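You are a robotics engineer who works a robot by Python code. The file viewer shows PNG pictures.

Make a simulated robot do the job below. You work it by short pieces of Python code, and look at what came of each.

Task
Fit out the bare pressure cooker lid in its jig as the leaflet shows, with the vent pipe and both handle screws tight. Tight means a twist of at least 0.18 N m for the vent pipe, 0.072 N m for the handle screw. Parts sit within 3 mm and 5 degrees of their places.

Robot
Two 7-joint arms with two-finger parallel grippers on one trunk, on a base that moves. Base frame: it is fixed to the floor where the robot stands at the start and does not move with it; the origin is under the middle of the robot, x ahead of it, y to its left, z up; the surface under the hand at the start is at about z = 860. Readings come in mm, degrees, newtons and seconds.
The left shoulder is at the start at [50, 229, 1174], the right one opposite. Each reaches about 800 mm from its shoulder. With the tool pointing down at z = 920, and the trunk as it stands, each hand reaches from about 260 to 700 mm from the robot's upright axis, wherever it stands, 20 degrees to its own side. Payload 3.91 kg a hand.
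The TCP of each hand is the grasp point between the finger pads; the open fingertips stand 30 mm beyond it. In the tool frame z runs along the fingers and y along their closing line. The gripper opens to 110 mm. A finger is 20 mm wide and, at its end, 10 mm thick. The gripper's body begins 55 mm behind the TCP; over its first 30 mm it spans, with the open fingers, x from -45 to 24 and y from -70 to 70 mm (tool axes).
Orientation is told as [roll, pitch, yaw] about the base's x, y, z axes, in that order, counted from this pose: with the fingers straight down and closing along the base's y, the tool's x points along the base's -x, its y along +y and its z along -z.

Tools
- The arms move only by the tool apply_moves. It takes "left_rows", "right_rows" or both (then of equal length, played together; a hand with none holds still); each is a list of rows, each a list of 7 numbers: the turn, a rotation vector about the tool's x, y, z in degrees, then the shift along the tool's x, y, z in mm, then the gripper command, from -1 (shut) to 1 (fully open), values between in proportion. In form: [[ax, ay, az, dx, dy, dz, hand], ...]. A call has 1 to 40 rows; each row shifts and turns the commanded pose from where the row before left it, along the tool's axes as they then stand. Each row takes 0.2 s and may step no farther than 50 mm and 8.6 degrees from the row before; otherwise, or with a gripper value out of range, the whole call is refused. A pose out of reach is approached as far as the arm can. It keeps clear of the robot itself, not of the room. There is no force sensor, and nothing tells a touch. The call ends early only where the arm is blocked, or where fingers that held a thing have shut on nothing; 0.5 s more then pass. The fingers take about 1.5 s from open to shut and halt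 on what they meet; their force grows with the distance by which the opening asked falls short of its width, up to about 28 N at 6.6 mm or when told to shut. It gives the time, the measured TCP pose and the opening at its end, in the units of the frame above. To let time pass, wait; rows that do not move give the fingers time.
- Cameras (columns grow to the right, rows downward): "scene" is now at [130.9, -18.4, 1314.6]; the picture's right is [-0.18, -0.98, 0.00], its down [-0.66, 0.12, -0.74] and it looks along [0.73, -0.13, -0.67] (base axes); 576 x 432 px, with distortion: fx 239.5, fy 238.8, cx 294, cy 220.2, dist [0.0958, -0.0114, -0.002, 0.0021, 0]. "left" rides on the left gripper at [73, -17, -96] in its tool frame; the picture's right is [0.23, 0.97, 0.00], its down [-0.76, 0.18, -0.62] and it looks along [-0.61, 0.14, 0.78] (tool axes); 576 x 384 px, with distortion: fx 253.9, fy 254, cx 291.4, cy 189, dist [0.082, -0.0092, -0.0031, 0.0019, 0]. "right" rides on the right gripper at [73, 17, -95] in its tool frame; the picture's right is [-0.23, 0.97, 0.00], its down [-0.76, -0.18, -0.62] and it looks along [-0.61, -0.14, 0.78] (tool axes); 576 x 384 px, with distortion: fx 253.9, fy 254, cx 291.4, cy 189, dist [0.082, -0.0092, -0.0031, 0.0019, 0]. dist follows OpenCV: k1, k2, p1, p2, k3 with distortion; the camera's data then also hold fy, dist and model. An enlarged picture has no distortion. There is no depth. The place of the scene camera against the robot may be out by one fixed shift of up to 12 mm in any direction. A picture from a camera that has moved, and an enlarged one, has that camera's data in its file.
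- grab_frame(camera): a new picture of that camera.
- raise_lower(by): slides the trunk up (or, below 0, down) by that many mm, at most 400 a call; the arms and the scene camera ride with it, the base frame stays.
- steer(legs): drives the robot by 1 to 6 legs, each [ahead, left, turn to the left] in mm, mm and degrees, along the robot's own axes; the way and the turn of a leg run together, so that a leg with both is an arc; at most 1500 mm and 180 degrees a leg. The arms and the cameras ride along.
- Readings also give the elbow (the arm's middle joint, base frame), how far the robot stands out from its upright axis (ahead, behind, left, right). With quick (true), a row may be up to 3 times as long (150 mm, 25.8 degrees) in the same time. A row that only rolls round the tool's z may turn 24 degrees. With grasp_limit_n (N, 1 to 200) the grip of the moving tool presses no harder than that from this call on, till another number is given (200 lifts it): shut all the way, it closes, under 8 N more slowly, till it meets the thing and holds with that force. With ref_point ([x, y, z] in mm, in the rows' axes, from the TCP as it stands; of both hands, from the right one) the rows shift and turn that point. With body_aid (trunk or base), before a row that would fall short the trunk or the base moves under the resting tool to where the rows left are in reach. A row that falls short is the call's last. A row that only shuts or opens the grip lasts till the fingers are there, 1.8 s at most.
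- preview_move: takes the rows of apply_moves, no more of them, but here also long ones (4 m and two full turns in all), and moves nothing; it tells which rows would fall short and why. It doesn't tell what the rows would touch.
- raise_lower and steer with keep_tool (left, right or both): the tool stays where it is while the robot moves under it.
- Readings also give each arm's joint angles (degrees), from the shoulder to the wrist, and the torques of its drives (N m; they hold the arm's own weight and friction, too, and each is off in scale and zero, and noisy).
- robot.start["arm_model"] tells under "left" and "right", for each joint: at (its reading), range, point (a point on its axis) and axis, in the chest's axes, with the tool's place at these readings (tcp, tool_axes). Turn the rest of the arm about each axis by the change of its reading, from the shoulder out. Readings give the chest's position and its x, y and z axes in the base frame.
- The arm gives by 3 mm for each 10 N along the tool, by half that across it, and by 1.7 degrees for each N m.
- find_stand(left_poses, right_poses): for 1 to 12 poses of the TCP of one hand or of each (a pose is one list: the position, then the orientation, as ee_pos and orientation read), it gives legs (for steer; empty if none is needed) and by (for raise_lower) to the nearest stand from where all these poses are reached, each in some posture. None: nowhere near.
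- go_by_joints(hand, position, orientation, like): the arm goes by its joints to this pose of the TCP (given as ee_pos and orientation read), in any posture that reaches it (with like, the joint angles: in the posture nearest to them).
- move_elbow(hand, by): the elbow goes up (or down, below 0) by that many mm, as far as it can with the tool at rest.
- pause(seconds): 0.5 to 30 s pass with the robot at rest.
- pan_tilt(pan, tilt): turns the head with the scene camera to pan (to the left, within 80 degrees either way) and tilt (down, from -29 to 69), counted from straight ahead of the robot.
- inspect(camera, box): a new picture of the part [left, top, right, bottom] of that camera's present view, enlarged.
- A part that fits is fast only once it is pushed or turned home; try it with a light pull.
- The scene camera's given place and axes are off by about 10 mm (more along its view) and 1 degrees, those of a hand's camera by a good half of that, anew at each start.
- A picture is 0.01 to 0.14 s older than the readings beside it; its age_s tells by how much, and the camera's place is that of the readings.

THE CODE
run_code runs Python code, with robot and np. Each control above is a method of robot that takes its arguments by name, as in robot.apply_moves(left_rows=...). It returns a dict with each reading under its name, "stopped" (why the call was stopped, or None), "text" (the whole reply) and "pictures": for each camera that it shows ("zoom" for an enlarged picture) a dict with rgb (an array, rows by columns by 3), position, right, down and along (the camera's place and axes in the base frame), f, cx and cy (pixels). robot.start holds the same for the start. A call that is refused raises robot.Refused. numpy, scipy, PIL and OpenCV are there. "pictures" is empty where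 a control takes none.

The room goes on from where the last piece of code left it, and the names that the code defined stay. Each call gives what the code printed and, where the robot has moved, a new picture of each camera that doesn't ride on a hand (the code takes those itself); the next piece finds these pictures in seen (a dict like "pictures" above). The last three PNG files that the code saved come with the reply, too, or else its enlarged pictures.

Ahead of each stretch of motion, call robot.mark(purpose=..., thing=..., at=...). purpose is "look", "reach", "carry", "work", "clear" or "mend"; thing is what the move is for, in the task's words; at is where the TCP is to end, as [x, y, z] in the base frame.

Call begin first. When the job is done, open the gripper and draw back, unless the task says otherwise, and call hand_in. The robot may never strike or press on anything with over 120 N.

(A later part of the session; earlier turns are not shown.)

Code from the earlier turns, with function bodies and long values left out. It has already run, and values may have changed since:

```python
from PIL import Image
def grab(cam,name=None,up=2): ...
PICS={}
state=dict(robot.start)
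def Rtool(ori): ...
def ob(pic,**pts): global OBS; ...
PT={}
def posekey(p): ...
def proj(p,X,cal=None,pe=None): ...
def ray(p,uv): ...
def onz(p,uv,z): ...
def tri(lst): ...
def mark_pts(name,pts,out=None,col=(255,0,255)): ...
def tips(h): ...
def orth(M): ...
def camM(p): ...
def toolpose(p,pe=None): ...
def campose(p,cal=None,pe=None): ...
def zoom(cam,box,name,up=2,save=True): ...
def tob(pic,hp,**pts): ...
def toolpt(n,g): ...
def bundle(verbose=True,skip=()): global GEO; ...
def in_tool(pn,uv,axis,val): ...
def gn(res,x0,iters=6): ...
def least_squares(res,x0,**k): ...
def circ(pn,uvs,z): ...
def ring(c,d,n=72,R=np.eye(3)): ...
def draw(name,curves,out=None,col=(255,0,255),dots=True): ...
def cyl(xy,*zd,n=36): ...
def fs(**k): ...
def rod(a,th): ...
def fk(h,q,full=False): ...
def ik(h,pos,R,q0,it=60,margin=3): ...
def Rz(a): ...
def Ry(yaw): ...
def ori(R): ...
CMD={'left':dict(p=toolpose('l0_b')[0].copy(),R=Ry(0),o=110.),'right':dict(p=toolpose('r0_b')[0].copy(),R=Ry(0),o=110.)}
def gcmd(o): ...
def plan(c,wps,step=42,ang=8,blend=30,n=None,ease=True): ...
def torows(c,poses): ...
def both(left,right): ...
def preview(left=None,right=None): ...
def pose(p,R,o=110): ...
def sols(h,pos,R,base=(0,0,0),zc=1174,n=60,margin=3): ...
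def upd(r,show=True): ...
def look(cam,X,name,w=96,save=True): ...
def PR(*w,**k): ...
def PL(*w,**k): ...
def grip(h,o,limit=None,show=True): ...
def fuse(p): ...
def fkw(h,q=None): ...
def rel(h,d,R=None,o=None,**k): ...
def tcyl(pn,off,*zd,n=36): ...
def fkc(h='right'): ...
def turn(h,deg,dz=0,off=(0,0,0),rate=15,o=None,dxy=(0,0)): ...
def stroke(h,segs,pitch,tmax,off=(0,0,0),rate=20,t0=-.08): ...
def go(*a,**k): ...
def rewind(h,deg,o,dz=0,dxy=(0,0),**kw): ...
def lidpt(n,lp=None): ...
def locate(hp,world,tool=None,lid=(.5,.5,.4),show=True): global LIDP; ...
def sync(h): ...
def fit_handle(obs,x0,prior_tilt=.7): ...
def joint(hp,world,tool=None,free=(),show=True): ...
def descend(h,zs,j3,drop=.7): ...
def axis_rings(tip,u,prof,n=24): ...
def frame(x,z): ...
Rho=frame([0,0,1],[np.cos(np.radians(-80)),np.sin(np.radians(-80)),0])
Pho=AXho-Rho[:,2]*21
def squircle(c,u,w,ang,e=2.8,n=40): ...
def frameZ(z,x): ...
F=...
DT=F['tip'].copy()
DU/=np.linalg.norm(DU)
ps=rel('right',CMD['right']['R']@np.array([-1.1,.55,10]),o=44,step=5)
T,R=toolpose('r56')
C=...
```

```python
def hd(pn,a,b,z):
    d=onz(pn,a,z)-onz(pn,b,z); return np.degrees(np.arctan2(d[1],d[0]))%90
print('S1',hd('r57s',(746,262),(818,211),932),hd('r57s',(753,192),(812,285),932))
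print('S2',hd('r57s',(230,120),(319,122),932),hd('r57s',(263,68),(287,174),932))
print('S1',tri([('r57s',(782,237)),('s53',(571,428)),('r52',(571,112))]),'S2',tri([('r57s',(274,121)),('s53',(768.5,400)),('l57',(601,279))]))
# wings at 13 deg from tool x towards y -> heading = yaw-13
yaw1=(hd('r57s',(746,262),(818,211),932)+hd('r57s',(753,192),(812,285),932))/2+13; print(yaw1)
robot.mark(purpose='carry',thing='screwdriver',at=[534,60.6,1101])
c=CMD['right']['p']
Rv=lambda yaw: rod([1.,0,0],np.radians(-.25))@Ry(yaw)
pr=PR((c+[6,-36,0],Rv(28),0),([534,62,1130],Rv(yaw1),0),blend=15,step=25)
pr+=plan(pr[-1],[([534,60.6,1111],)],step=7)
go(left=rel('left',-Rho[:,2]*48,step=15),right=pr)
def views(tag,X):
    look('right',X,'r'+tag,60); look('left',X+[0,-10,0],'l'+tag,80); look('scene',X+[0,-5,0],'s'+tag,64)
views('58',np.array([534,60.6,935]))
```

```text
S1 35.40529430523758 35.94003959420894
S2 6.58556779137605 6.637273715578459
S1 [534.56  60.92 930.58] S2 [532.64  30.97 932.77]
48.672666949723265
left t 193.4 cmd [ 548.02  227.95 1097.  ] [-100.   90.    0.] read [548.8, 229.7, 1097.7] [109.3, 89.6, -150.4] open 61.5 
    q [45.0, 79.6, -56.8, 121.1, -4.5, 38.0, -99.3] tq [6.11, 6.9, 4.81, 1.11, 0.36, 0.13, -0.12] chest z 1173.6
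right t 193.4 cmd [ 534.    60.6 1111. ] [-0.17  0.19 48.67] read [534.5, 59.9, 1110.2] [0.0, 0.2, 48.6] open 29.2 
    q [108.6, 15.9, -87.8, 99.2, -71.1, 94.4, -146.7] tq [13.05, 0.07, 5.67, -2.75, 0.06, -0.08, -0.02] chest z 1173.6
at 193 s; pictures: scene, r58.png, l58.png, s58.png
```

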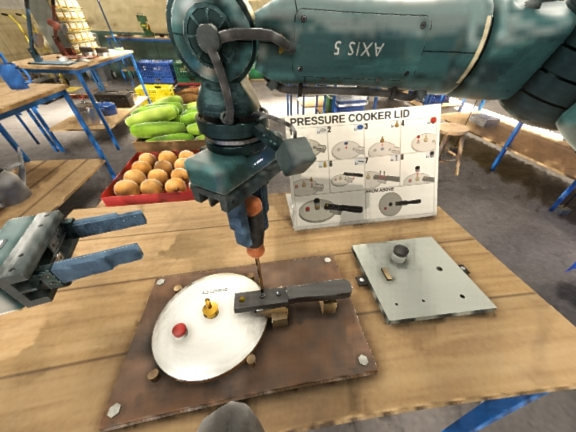

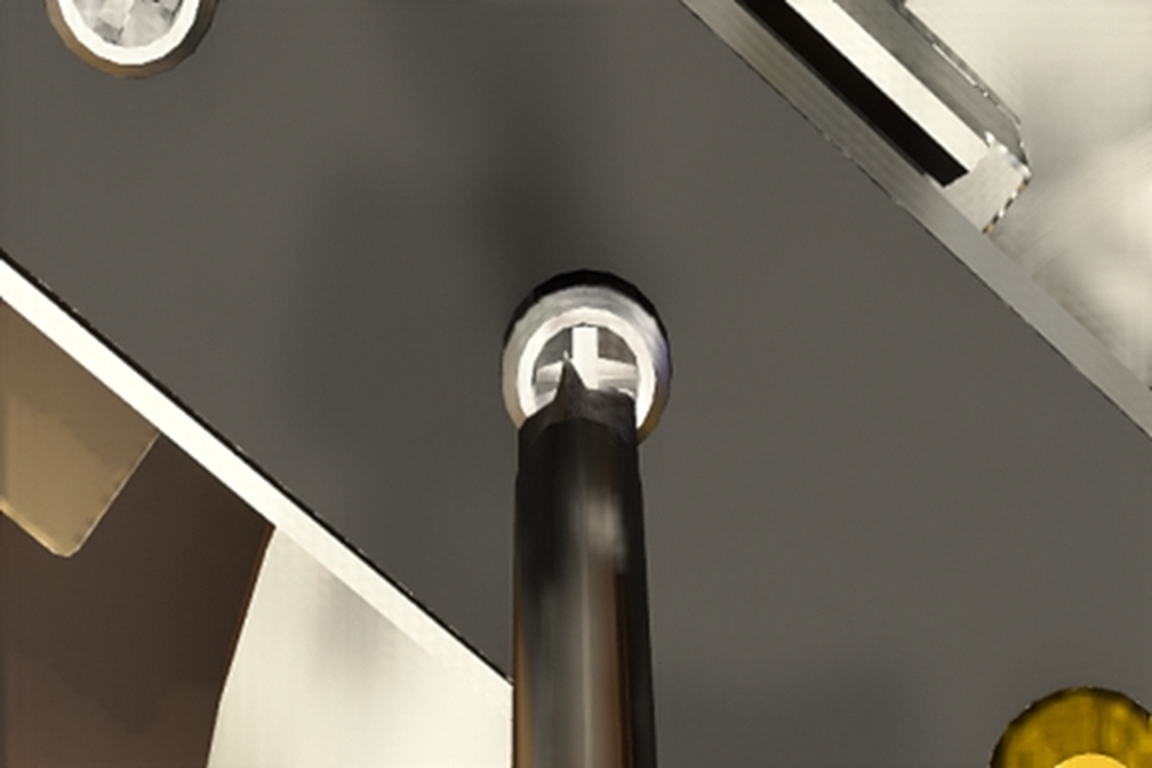

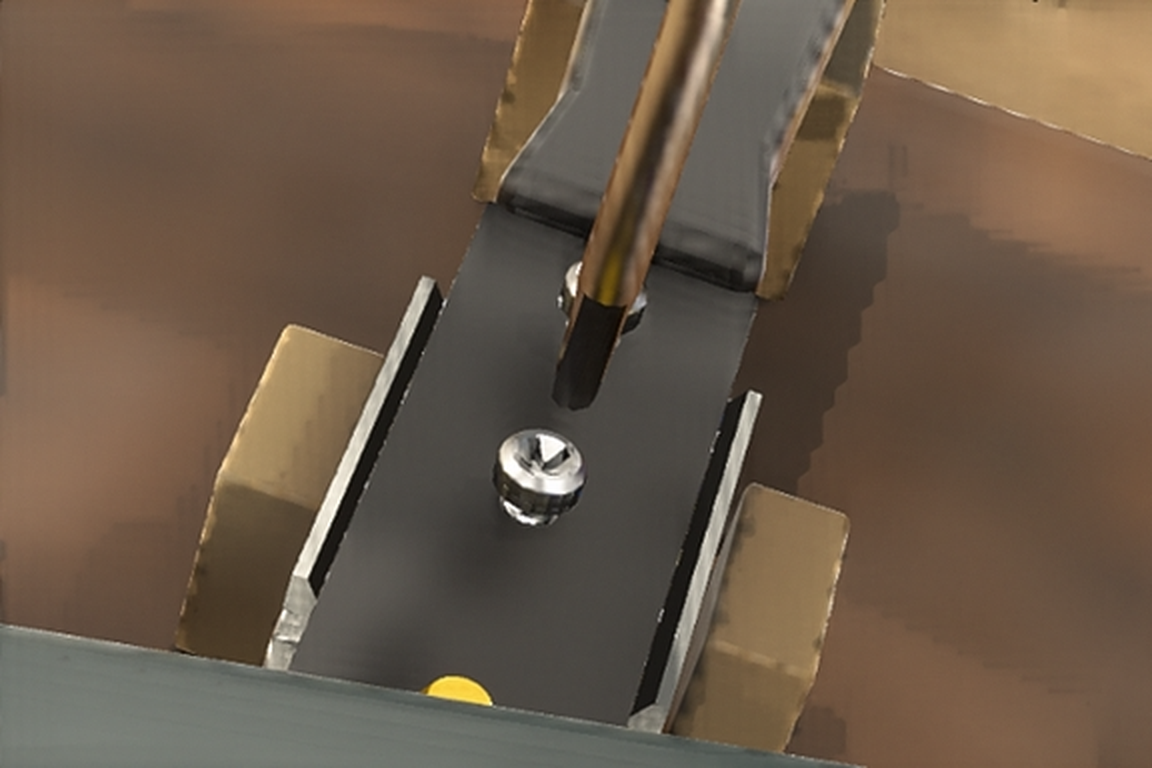

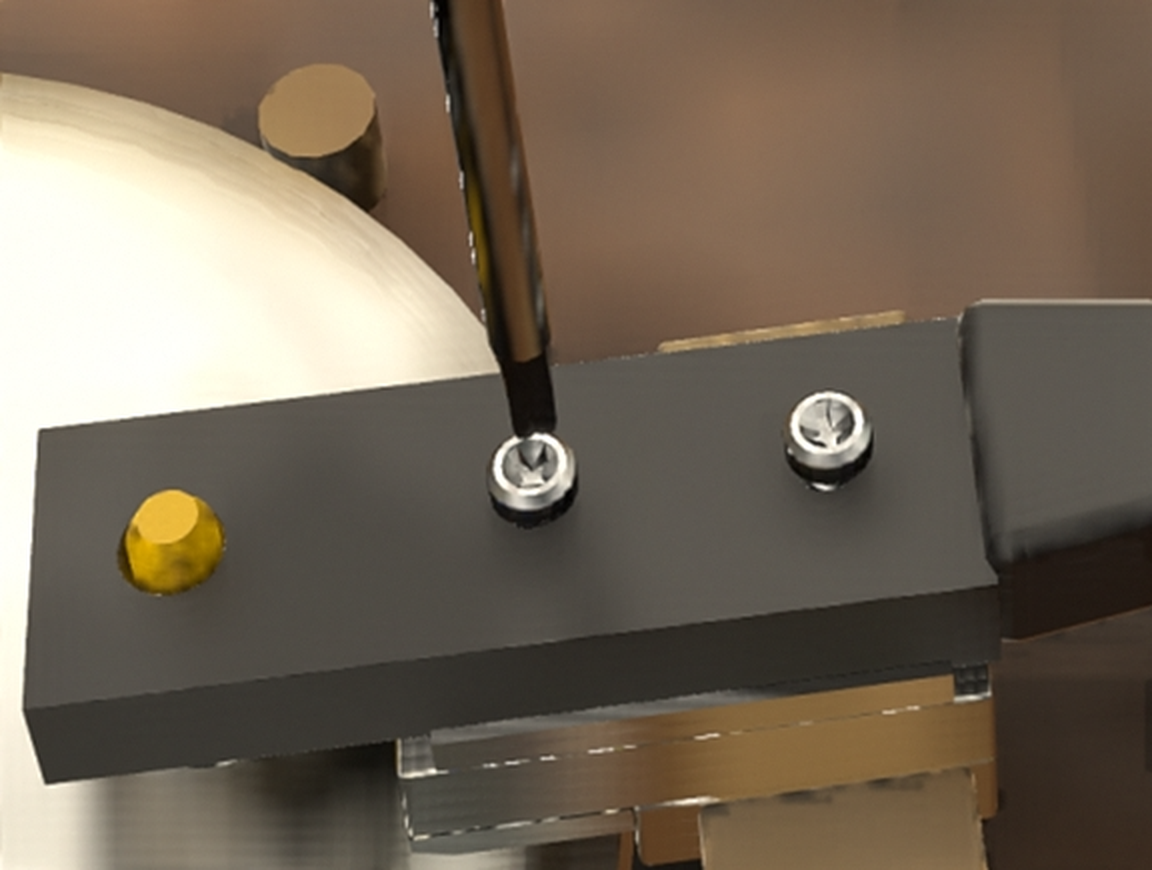

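```python
T,R,F=joint('r58',{'r58':dict(S1=(586,377)),'l58':dict(S1=(542,452),tip=(575,403),restFL=(473,198),restNL=(783,298)),'s58':dict(S1=(531,462),tip=(534,431),pegFR=(317,110))},free=['S1','tip'])
d=F['S1']-F['tip']; print(d)
PT['S1']=F['S1'].copy(); TIP=R.T@(F['tip']-T)
f0=fkc()-T
go(right=rel('right',[d[0]*.7,d[1]*.7,d[2]+.5],R=Rv(37.5),step=3)); print(fkc()-f0)
def strip(tag,X,w=(36,48,36)):
    ims=[]
    for cam,ww in zip(('right','left','scene'),w):
        p=look(cam,X,cam[0]+tag,ww,save=False); p['up']=1; ims.append(p['rgb'][:384,96:480])
    im=Image.fromarray(np.hstack(ims)); im=im.point(lambda v:int(255*(v/255)**.8)); im.save('t'+tag+'.png')
strip('59',PT['S1']+[0,0,2])
```

```text
T [ 535.58   61.16 1111.07] [-0.05  0.21 48.54] T-cmd [1.58 0.56 0.07] res [-0.   0.4  1.7  4.6  0.7  1.5 -7.5 -9.1  0.5 -2.7  0.7 -4.5  0.3 -1.7 -0.9 77.2]
S1 [531.29  58.78 954.13] tool [  4.07   1.78 156.95]
tip [529.87  58.1  960.62] tool [  5.54   2.4  150.47]
[ 1.43  0.68 -6.49]
right t 194.6 cmd [ 535.     61.07 1105.01] [-0.2   0.15 37.5 ] read [534.9, 60.4, 1106.3] [0.0, 0.2, 37.5] open 29.2 
    q [108.9, 15.9, -88.9, 99.4, -70.9, 93.4, -135.8] tq [12.66, 0.69, 5.97, -2.41, 0.07, -0.08, -0.08] chest z 1173.6
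[ 535.66   61.35 1106.71]
at 195 s; pictures: scene, t59.png
```

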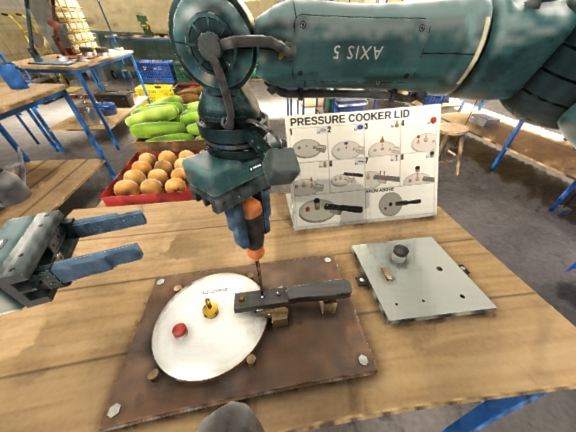

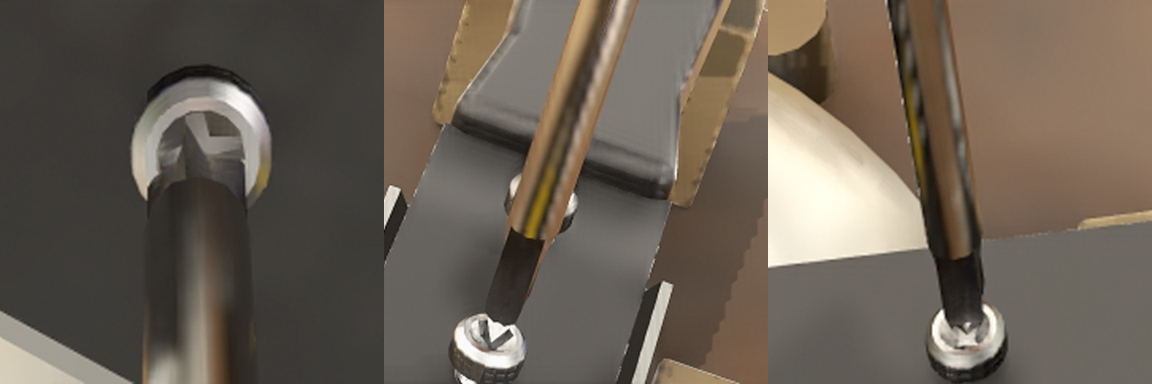

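```python
T,R,F=joint('r58',{'r58':dict(S1=(586,377)),'l58':dict(S1=(542,452),tip=(575,403)),'s58':dict(S1=(531,462),tip=(534,431),pegFR=(317,110))},free=['S1','tip'])
PT['S1']=F['S1'].copy(); TIP=R.T@(F['tip']-T); print(F['S1']-F['tip'])
def strip(tag,X,w=(26,24,18)):
    ims=[]
    for cam,ww in zip(('right','left','scene'),w):
        p=look(cam,X,cam[0]+tag,ww,save=False); p['up']=1; ims.append(p['rgb'][:384,96:480])
    im=Image.fromarray(np.hstack(ims)); im=im.point(lambda v:int(255*(v/255)**.8)); im.save('t'+tag+'.png')
strip('59',PT['S1']+[0,0,2])
```

```text
T [ 534.4    59.56 1110.65] [-0.06  0.27 48.54] T-cmd [ 0.4  -1.04 -0.35] res [-0.2 -0.1  0.6  1.  -0.4 -0.7  0.  -1.  -0.2  0.7  0.2  0.2]
S1 [534.29  60.28 932.34] tool [ -1.31   0.76 178.31]
tip [532.88  59.53 939.23] tool [  0.21   1.31 171.43]
[ 1.41  0.75 -6.89]
at 195 s; pictures: t59.png
```

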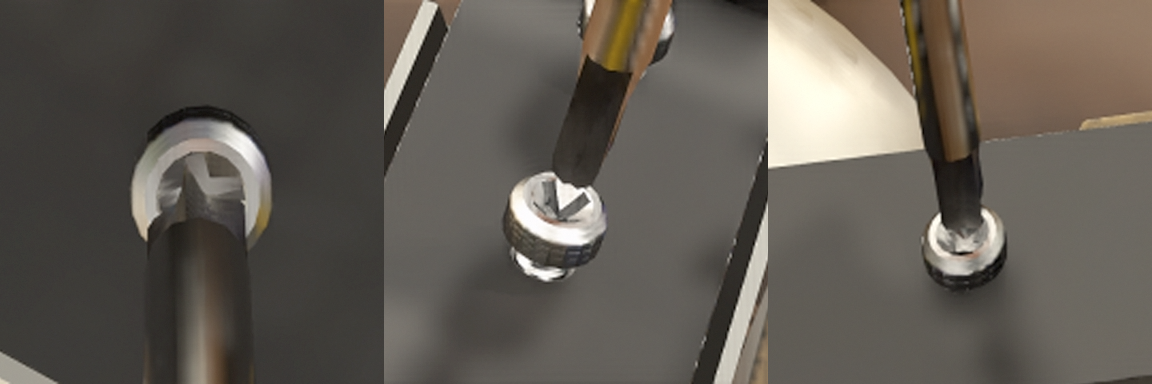

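```python
CMD0=CMD['right']['p'].copy()
c=CMD0+[.6,0,0]
go(right=[dict(CMD['right'],p=c+[0,0,dz]) for dz in (-1,-2.5,-4,-5.5,-6.5)]); print(fkc()-f0)
strip('60',PT['S1']+[0,0,2])
```

```text
right t 195.7 cmd [ 535.6    61.07 1098.51] [-0.2   0.15 37.5 ] read [535.9, 61.0, 1101.2] [-0.3, 0.2, 37.6] open 29.2 
    q [108.4, 15.7, -89.2, 99.4, -71.5, 93.0, -135.8] tq [11.84, 0.59, 4.92, -2.7, -0.08, -0.28, -0.09] chest z 1173.7
[ 536.72   62.58 1101.93]
at 196 s; pictures: scene, t60.png
```

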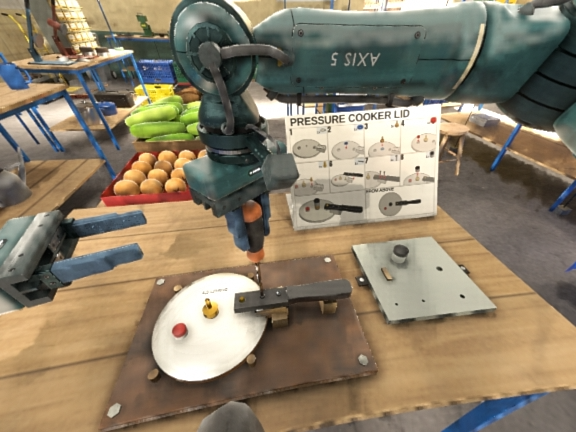

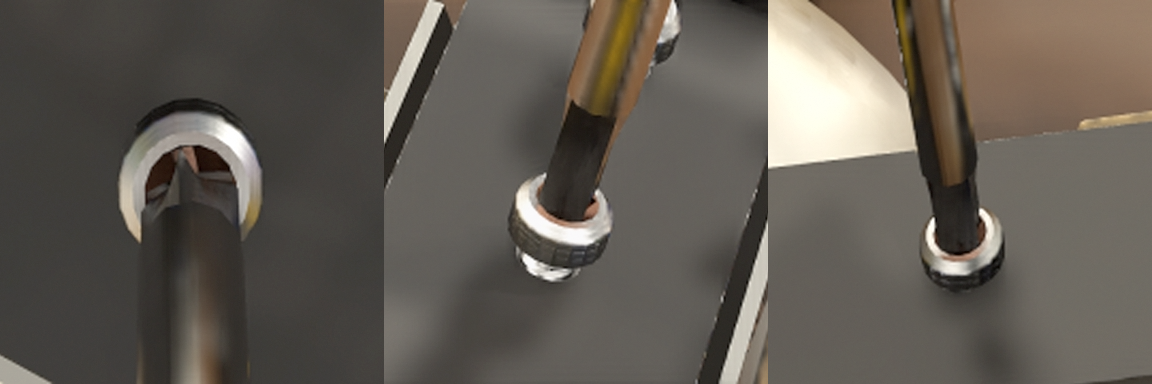

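```python
def roll(c,deg,dz=0,rate=20,dxy=(0,0)):
    ax=c['p']+c['R']@TIP; n=int(np.ceil(abs(deg)/rate)); w=np.ones(n) if n<3 else np.r_[.5,np.ones(n-1),.5]; out=[]
    for f in np.cumsum(w)/w.sum():
        R=c['R']@Rz(deg*f); out.append(dict(p=ax-R@TIP+np.array([dxy[0],dxy[1],dz])*f,R=R,o=0))
    return out
def drive(deg,dz=None,**k):
    r=go(right=roll(CMD['right'],deg,-.8*deg/360 if dz is None else dz,**k),show=False); rep()
def rep():
    print('q7',state['right_joint angles'][6],'yaw',state['right_orientation'],round(ori(CMD['right']['R'])[2],1),'z',state['right_ee_pos'][2],round(CMD['right']['p'][2],1),'fk',fkc()-f0,'tq',state['right_joint torques'],'open',state['right_opening'],'chest',state['chest position'][2])
robot.mark(purpose='work',thing='handle screw',at=[534.3,60.3,1097])
drive(135,-1.0,rate=18,dxy=(-.2,-.1))
strip('61',PT['S1']+[0,0,2])
```

```text
q7 -6.4 yaw [0.0, 0.0, -97.3] -97.5 z 1100.9 1097.5 fk [ 535.81   61.65 1101.03] tq [11.09, 0.08, 3.95, -3.03, 0.17, -0.16, -0.05] open 29.2 chest 1173.8
at 198 s; pictures: scene, t61.png
```

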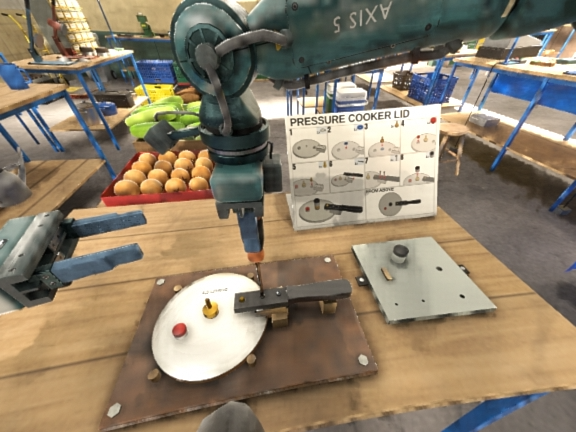

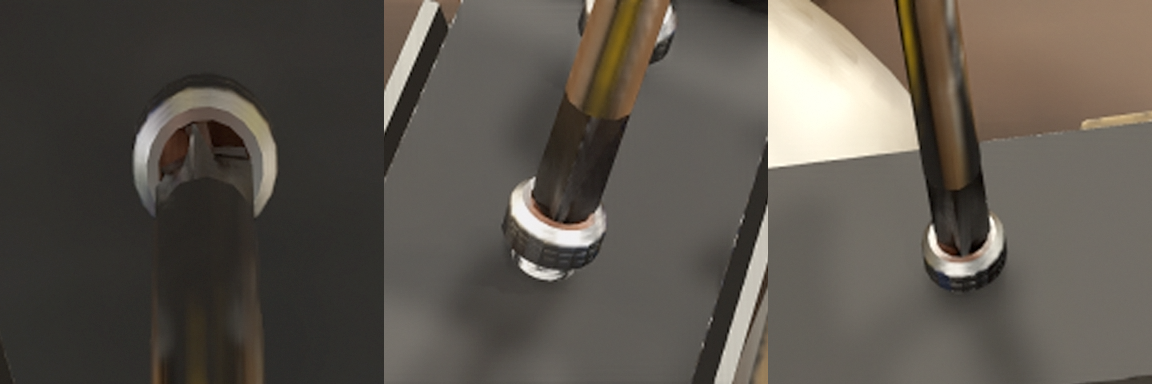

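```python
def reseat(deg=270,lift=7,dxy=(0,0),dz=0):
    c=CMD['right']; up=[dict(c,p=c['p']+[0,0,z]) for z in (lift*.5,lift)]
    ps=up+roll(up[-1],-deg,0,rate=23,dxy=dxy); e=ps[-1]
    ps+=[e]+[dict(e,p=e['p']+[0,0,-z]) for z in (2,4,5.7,lift-dz)]
    go(right=ps,show=False); rep()
drive(135)
strip('62',PT['S1']+[0,0,2])
reseat(272)
strip('63',PT['S1']+[0,0,2])
```

```text
q7 113.3 yaw [0.3, 0.1, 127.4] 127.5 z 1100.3 1097.2 fk [ 537.2    63.14 1099.99] tq [8.62, 0.79, 2.38, -3.64, 0.28, -0.97, -0.05] open 29.2 chest 1175.6
q7 -137.5 yaw [0.0, 0.2, 39.4] 39.5 z 1100.2 1097.2 fk [ 537.04   61.93 1100.89] tq [11.73, 0.5, 4.65, -1.56, -0.03, -0.52, -0.02] open 29.2 chest 1175.6
at 204 s; pictures: scene, t62.png, t63.png
```

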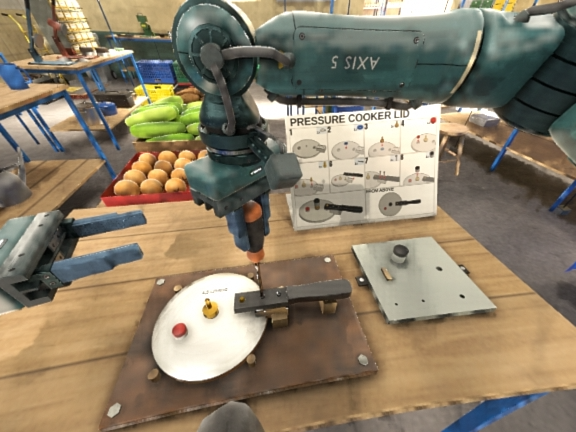

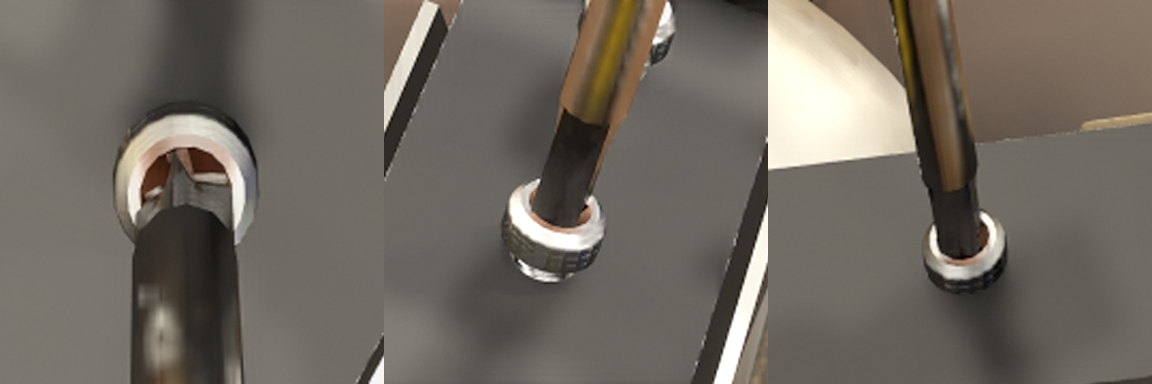

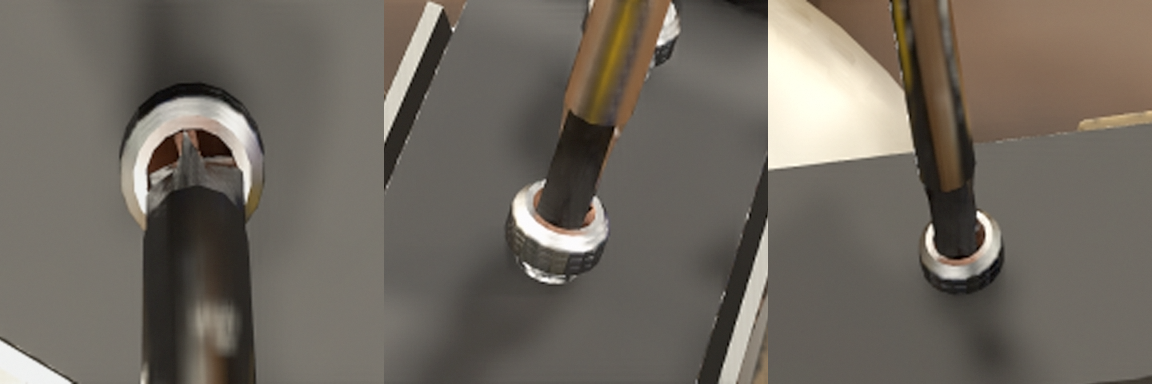

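```python
for i in range(3):
    drive(270,rate=22)
    if state['right_joint torques'][6]>.08: print('torque up'); break
    reseat(270)
    if state['right_joint torques'][2]<3.3: print('not seated'); break
strip('64',PT['S1']+[0,0,0])
```

```text
q7 113.6 yaw [0.5, 0.3, 129.3] 129.5 z 1100.5 1096.6 fk [ 537.1    63.37 1099.83] tq [10.49, 1.11, 3.29, -4.28, 0.41, -0.91, -0.04] open 29.2 chest 1176.1
q7 -137.3 yaw [0.2, 0.2, 39.6] 39.5 z 1099.7 1096.6 fk [ 537.66   61.38 1098.47] tq [12.37, -0.1, 4.96, -2.34, -0.14, -0.11, -0.06] open 29.2 chest 1175.9
q7 114.5 yaw [0.4, 0.1, 129.4] 129.5 z 1099.5 1096.0 fk [ 536.96   63.04 1098.98] tq [11.72, 1.55, 4.34, -4.81, 0.0, -0.94, -0.03] open 29.2 chest 1175.9
q7 -137.3 yaw [-0.1, -0.1, 39.6] 39.5 z 1102.1 1096.0 fk [ 538.35   62.81 1101.26] tq [9.47, -0.3, 3.49, -1.37, -0.06, -0.32, -0.02] open 29.2 chest 1176.2
q7 116.3 yaw [0.4, 0.5, 129.6] 129.5 z 1101.9 1095.4 fk [ 538.13   64.51 1101.71] tq [8.37, 0.46, 3.06, -3.34, 0.3, -0.93, -0.03] open 29.2 chest 1175.7
q7 -137.1 yaw [0.3, -0.1, 39.4] 39.5 z 1099.1 1095.4 fk [ 538.14   62.34 1099.72] tq [12.88, 0.79, 5.68, -1.94, 0.09, 0.24, -0.03] open 29.2 chest 1174.9
at 227 s; pictures: scene, t64.png
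```

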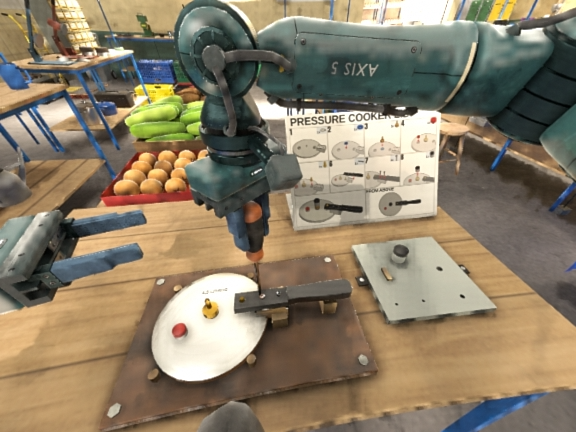

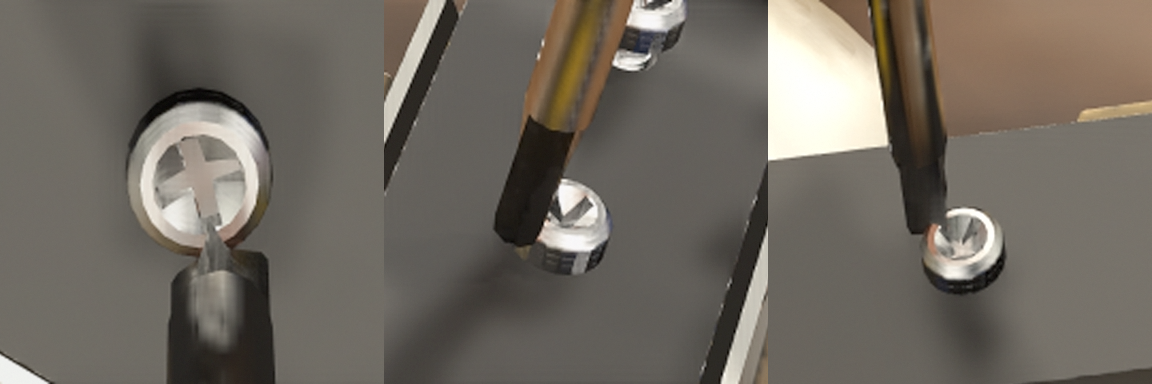

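```python
views('65',PT['S1']+[0,0,2])
draw('r65',tcyl('r65',TIP[:2],(171.4,2),n=12)+tcyl('r65',TIP[:2]*.9,(156.4,6),n=16))
p=PICS['r65']; print(p['tcp'],p['tc'],CMD['right']['p'])
```

```text
[ 537.1   61.4 1099.1] [ 536.49   61.45 1099.6 ] [ 535.43   61.01 1095.41]
at 227 s; pictures: l65.png, s65.png, r65.png
```

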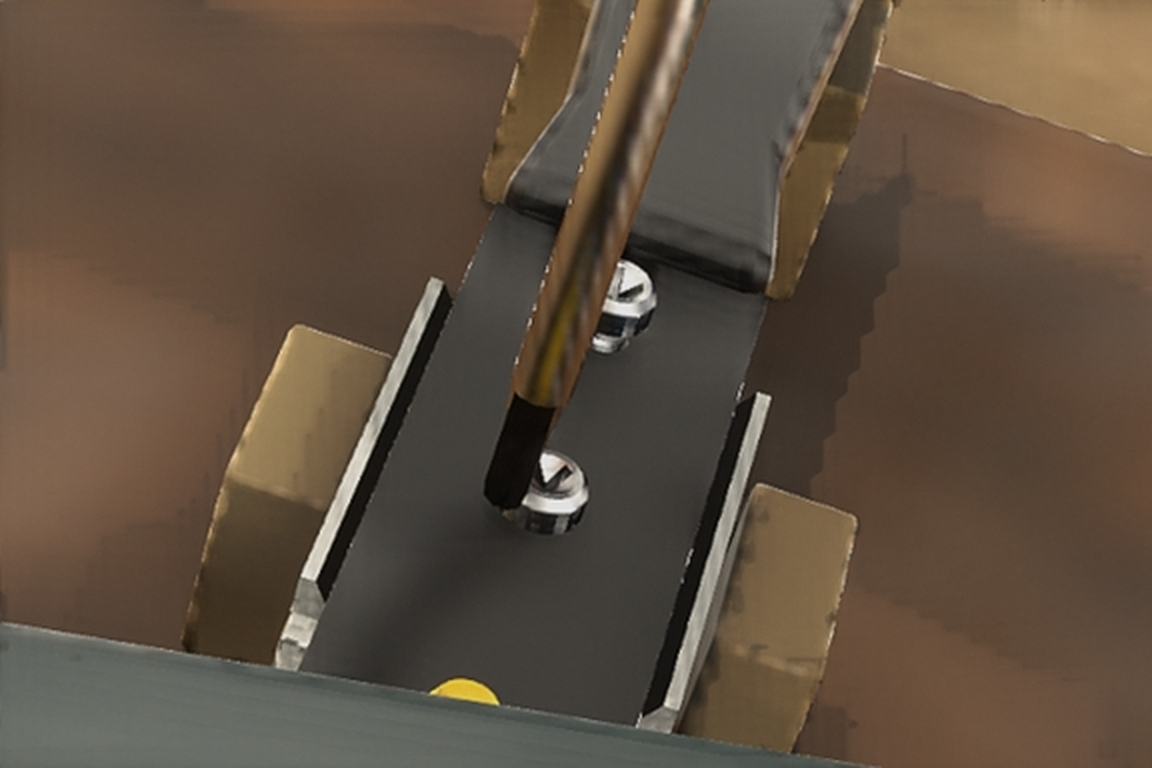

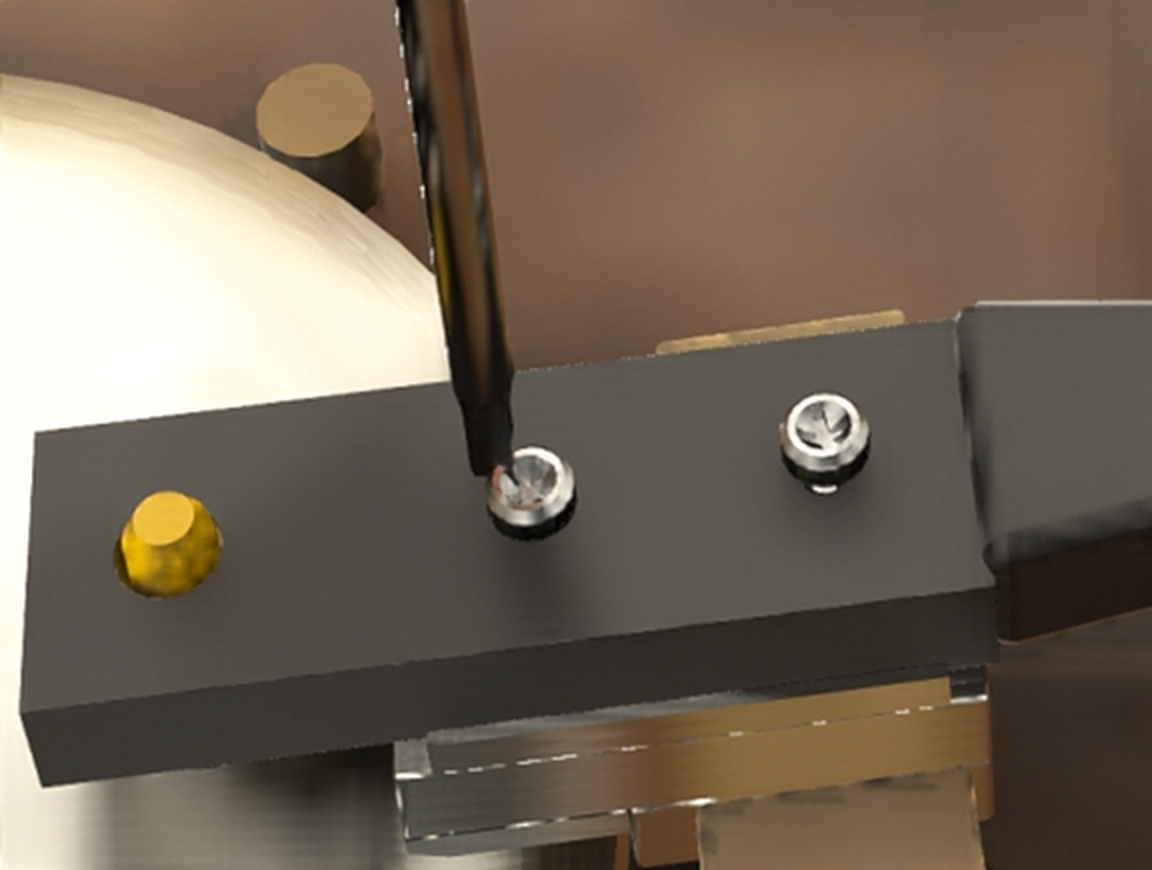

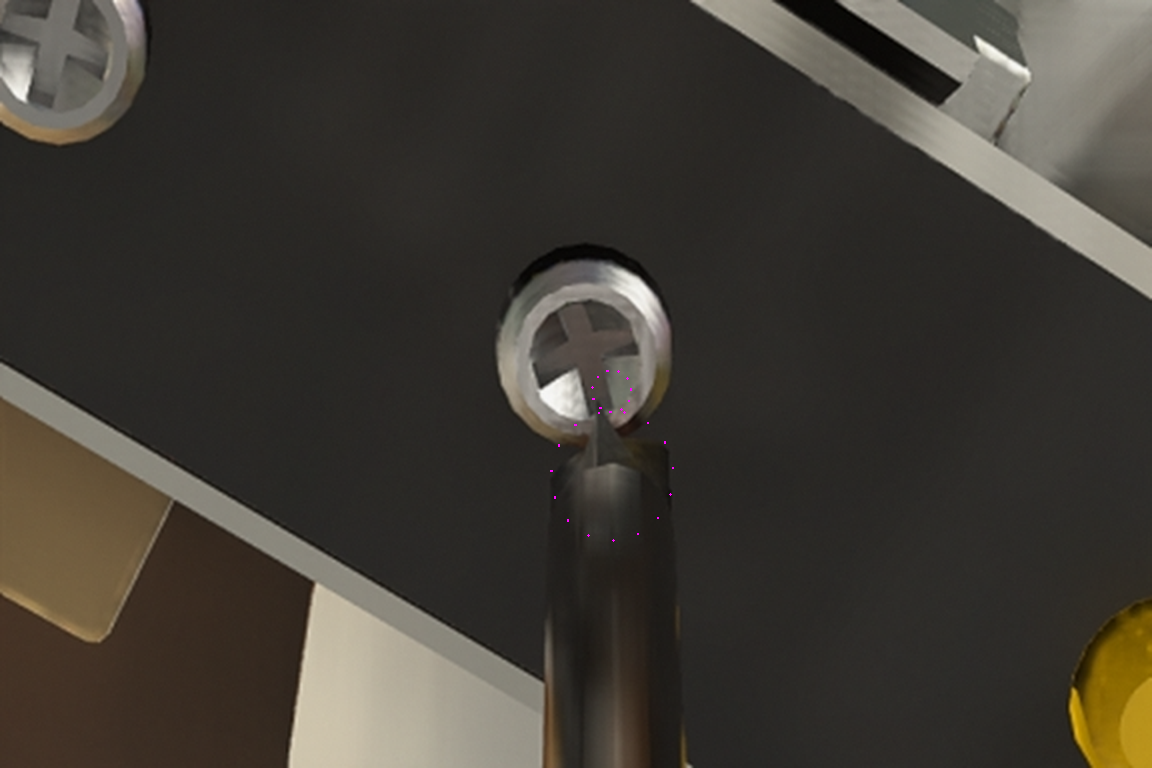

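```python
T,R,F=joint('r65',{'r65':dict(S1=(584,357),tip=(607,444)),'l65':dict(S1=(549,473),tip=(502,501),S2=(617,281)),'s65':dict(S1=(530,476),tip=(492,468),S2=(824,422),pegFR=(314,110))},free=['S1','tip','S2'])
print('shift',F['S1']-F['tip'],'old TIP',TIP)
print('slot',hd('r65',(571,304),(598,412),930.5),hd('r65',(533,371),(637,342),930.5))
print('shaft in r58',in_tool('r58',(578,480),2,156.4),'now',in_tool('r65',(611,526),2,156.4))
p=look('right',T+R@[0,0,60],'r65w',300)
C=[squircle(T+R@[0,0,171.4-s_],-R[:,2],w,39.5) for s_,w in ((187,30),(155,31.5),(199,26))]+tcyl('r65w',(0,0),(156.4,6),n=16)
draw('r65w',C)
```

```text
T [ 536.65   61.24 1099.3 ] [ 0.25 -0.05 39.4 ] T-cmd [1.22 0.23 3.89] res [-1.5  0.3  1.5 -0.3  0.4 -0.3 -0.1  1.  -0.3 -0.4 -1.4  0.9  1.6 -1.8 -0.1  0.4 -0.   0.2]
S1 [534.03  60.45 929.97] tool [  2.67   0.31 169.33]
tip [537.76  63.84 927.4 ] tool [ -2.36   0.55 171.91]
S2 [532.22  30.55 932.52] tool [ 23.04 -21.63 166.67]
shift [-3.73 -3.39  2.58] old TIP [  0.21   1.31 171.43]
slot 41.34604340053019 40.55760905642512
shaft in r58 [ -0.33   0.37 156.4 ] now [ -2.06   0.59 156.4 ]
at 227 s; pictures: r65w.png
```

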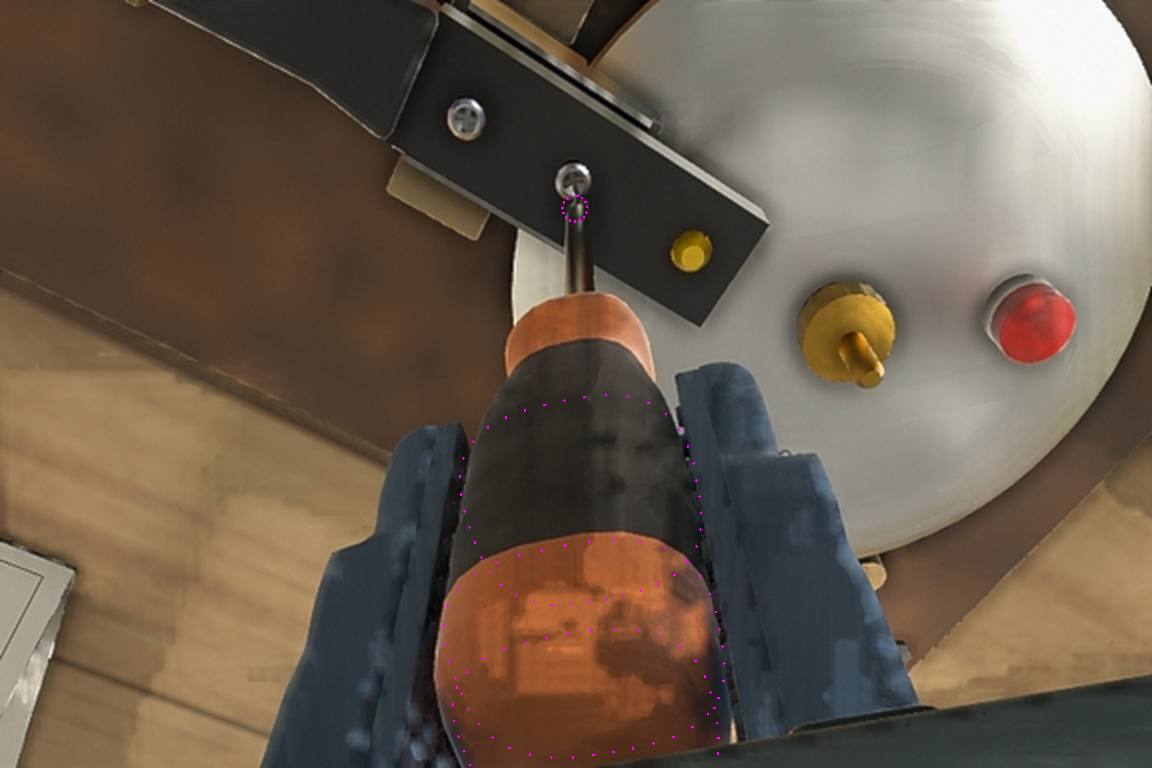

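```python
TIP=np.array([-2.3,.6,171.7]); PT['S1']=F['S1'].copy(); PT['S2']=F['S2'].copy()
CMD['right']['p']=T.copy(); f0=fkc()-T
robot.mark(purpose='mend',thing='screwdriver',at=list(map(float,T+[-3.7,-3.4,0])))
c=CMD['right']['p']; Rn=CMD['right']['R']@Rz(-1.5)
go(right=[dict(p=c+d,R=Rn,o=0) for d in ([0,0,2.5],[-.7,-.6,4.7],[-2.4,-2.2,4.9],[-3.4,-3.1,4.2])],show=False); rep()
strip('66',PT['S1']+[0,0,2])
```

```text
q7 -138.1 yaw [0.0, 0.2, 40.9] 41.0 z 1102.0 1103.5 fk [ 533.32   59.48 1101.97] tq [12.6, 0.8, 5.77, -1.87, 0.06, -0.06, -0.09] open 29.2 chest 1174.9
at 229 s; pictures: scene, t66.png
```

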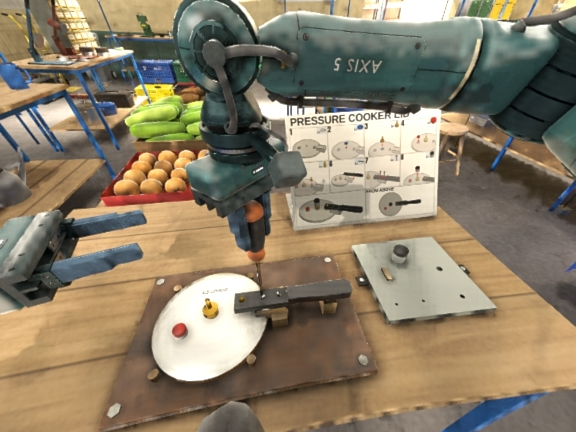

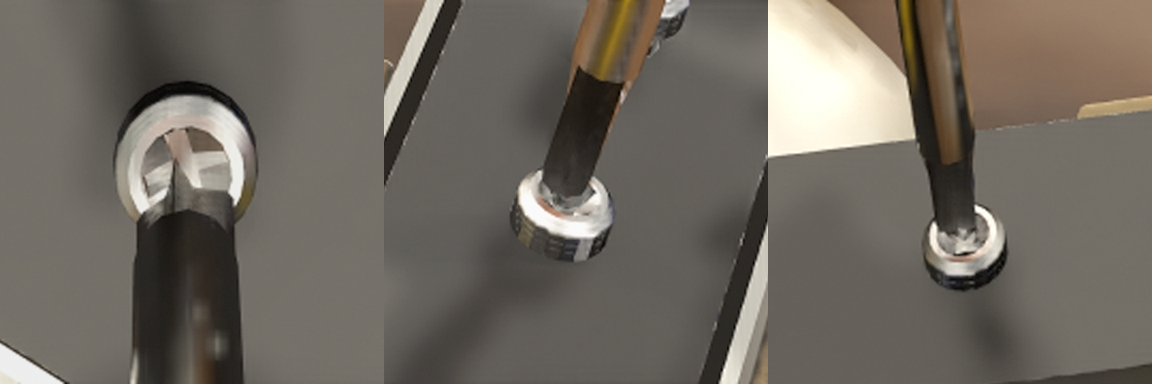

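```python
def seat(dx,dy,dz):
    c=CMD['right']; n=max(2,int(np.ceil(abs(dz)/1.6)))
    go(right=[dict(c,p=c['p']+[dx,dy,dz*(i+1)/n]) for i in range(n)],show=False); rep()
def rawrows(rows):
    r=upd(robot.apply_moves(right_rows=[[float(v) for v in r_] for r_ in rows],ref_point=[float(v) for v in TIP]),False)
    c=CMD['right']; ax=c['p']+c['R']@TIP; R=c['R']
    for r_ in rows: ax=ax+R@np.array(r_[3:6],float); R=R@Rz(r_[2])
    CMD['right']=dict(p=ax-R@TIP,R=R,o=0)
    if r['stopped']: raise RuntimeError(r['text'])
    rep()
def rollrows(deg,dz,rate):
    n=int(np.ceil(abs(deg)/rate)); w=np.ones(n) if n<3 else np.r_[.5,np.ones(n-1),.5]; w/=w.sum()
    return [[0,0,deg*f,0,0,dz*f,-1] for f in w]
def drive(deg,rate=20,extra=0): rawrows(rollrows(deg,.8*deg/360+extra,rate))
def back(deg,lift=6): rawrows([[0,0,0,0,0,-lift/2,-1]]*2+rollrows(-deg,0,23))
robot.mark(purpose='work',thing='handle screw',at=[533.3,58.6,1098])
seat(0,-.5,-4.3)
strip('67',PT['S1']+[0,0,2])
```

```text
q7 -137.7 yaw [-0.1, 0.0, 40.9] 41.0 z 1099.9 1099.2 fk [ 532.6    58.53 1098.48] tq [12.77, -0.17, 4.98, -1.34, 0.25, 0.01, -0.04] open 29.2 chest 1175.0
at 229 s; pictures: scene, t67.png
```

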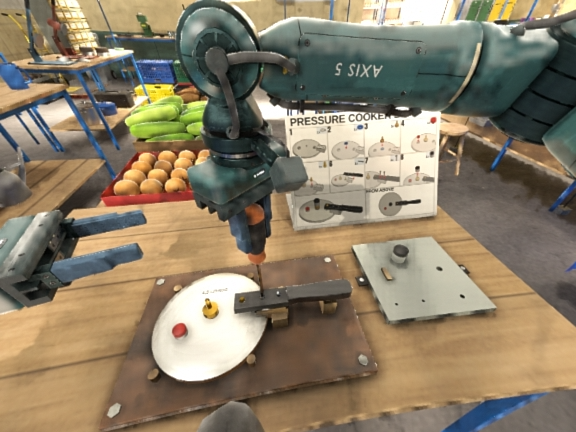

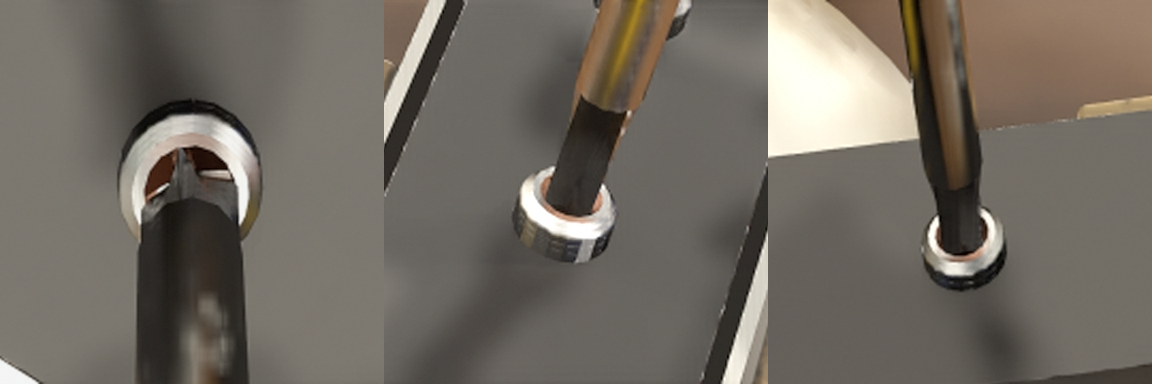

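```python
def tighten(steps,thr=.07):
    for a in steps:
        if state['right_joint angles'][6]+a>163: print('wrist end'); return False
        drive(a,rate=16)
        if state['right_joint torques'][6]>thr: print('torque up'); return True
    return False
drive(90,extra=.9)
if state['right_joint torques'][6]<.07: tighten([30]*7)
strip('68',PT['S1']+[0,0,2])
```

```text
q7 -50.1 yaw [0.1, 0.0, -49.1] -49.0 z 1099.0 1098.1 fk [ 532.25   61.9  1098.04] tq [11.03, -0.15, 4.43, -2.51, 0.21, 0.16, -0.02] open 29.2 chest 1175.3
q7 -21.3 yaw [-0.1, 0.3, -79.2] -79.0 z 1098.1 1098.0 fk [ 533.52   62.56 1098.52] tq [11.29, 0.94, 4.46, -2.36, 0.05, -0.06, -0.06] open 29.2 chest 1175.3
q7 7.3 yaw [0.2, 0.1, -109.2] -109.0 z 1098.6 1097.9 fk [ 534.73   62.76 1097.97] tq [11.01, 0.6, 4.24, -2.73, 0.26, 0.37, -0.01] open 29.2 chest 1175.4
q7 34.8 yaw [-0.1, 0.3, -138.8] -139.0 z 1098.5 1097.9 fk [ 535.4    61.7  1098.67] tq [10.79, 0.75, 3.56, -2.58, 0.06, 0.13, 0.23] open 29.2 chest 1174.6
torque up
at 233 s; pictures: scene, t68.png
```

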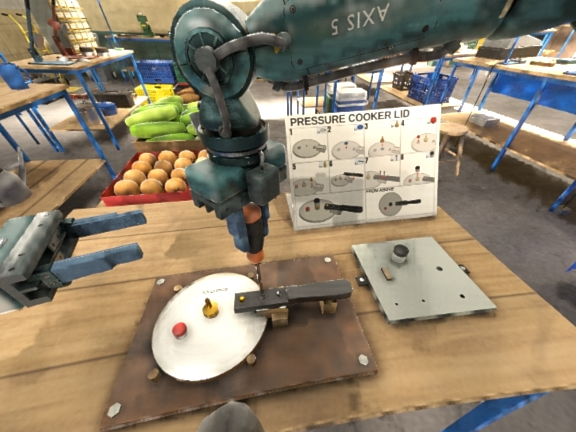

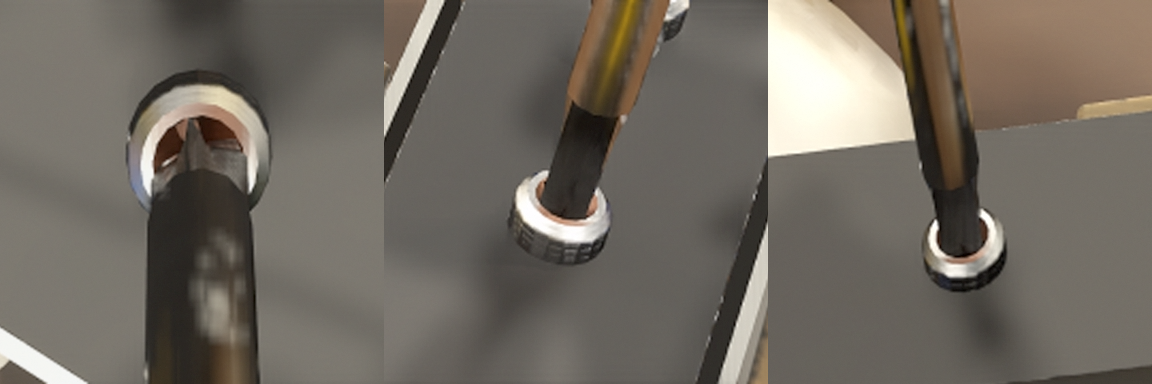

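```python
c=CMD['right']; ax=c['p']+c['R']@TIP; print(ax)
R2=c['R']@Rz(-147); ax2=ax+np.r_[(PT['S2']-PT['S1'])[:2],9.5]; p2=ax2-R2@TIP
robot.mark(purpose='carry',thing='screwdriver',at=list(map(float,p2)))
ps=[dict(c,p=c['p']+[0,0,1],R=c['R']@Rz(-5)),dict(c,p=c['p']+[0,0,5],R=c['R']@Rz(-6))]
ps+=plan(ps[-1],[(c['p']+[0,0,14],c['R']@Rz(-20),0),(p2+[0,0,4],c['R']@Rz(-132),0),(p2,R2,0)],ang=8.4,blend=15)
go(right=ps,show=False); rep()
strip('69',PT['S2']+[0,0,2])
p=look('left',np.array([534,50,930]),'l69b',60)
```

```text
[534.59  58.84 926.19]
q7 -107.1 yaw [-0.1, 0.2, 8.0] 8.0 z 1108.2 1107.4 fk [ 530.26   30.03 1106.98] tq [12.78, 0.2, 5.54, -2.15, 0.04, -0.18, -0.02] open 29.2 chest 1175.5
at 238 s; pictures: scene, t69.png, l69b.png
```

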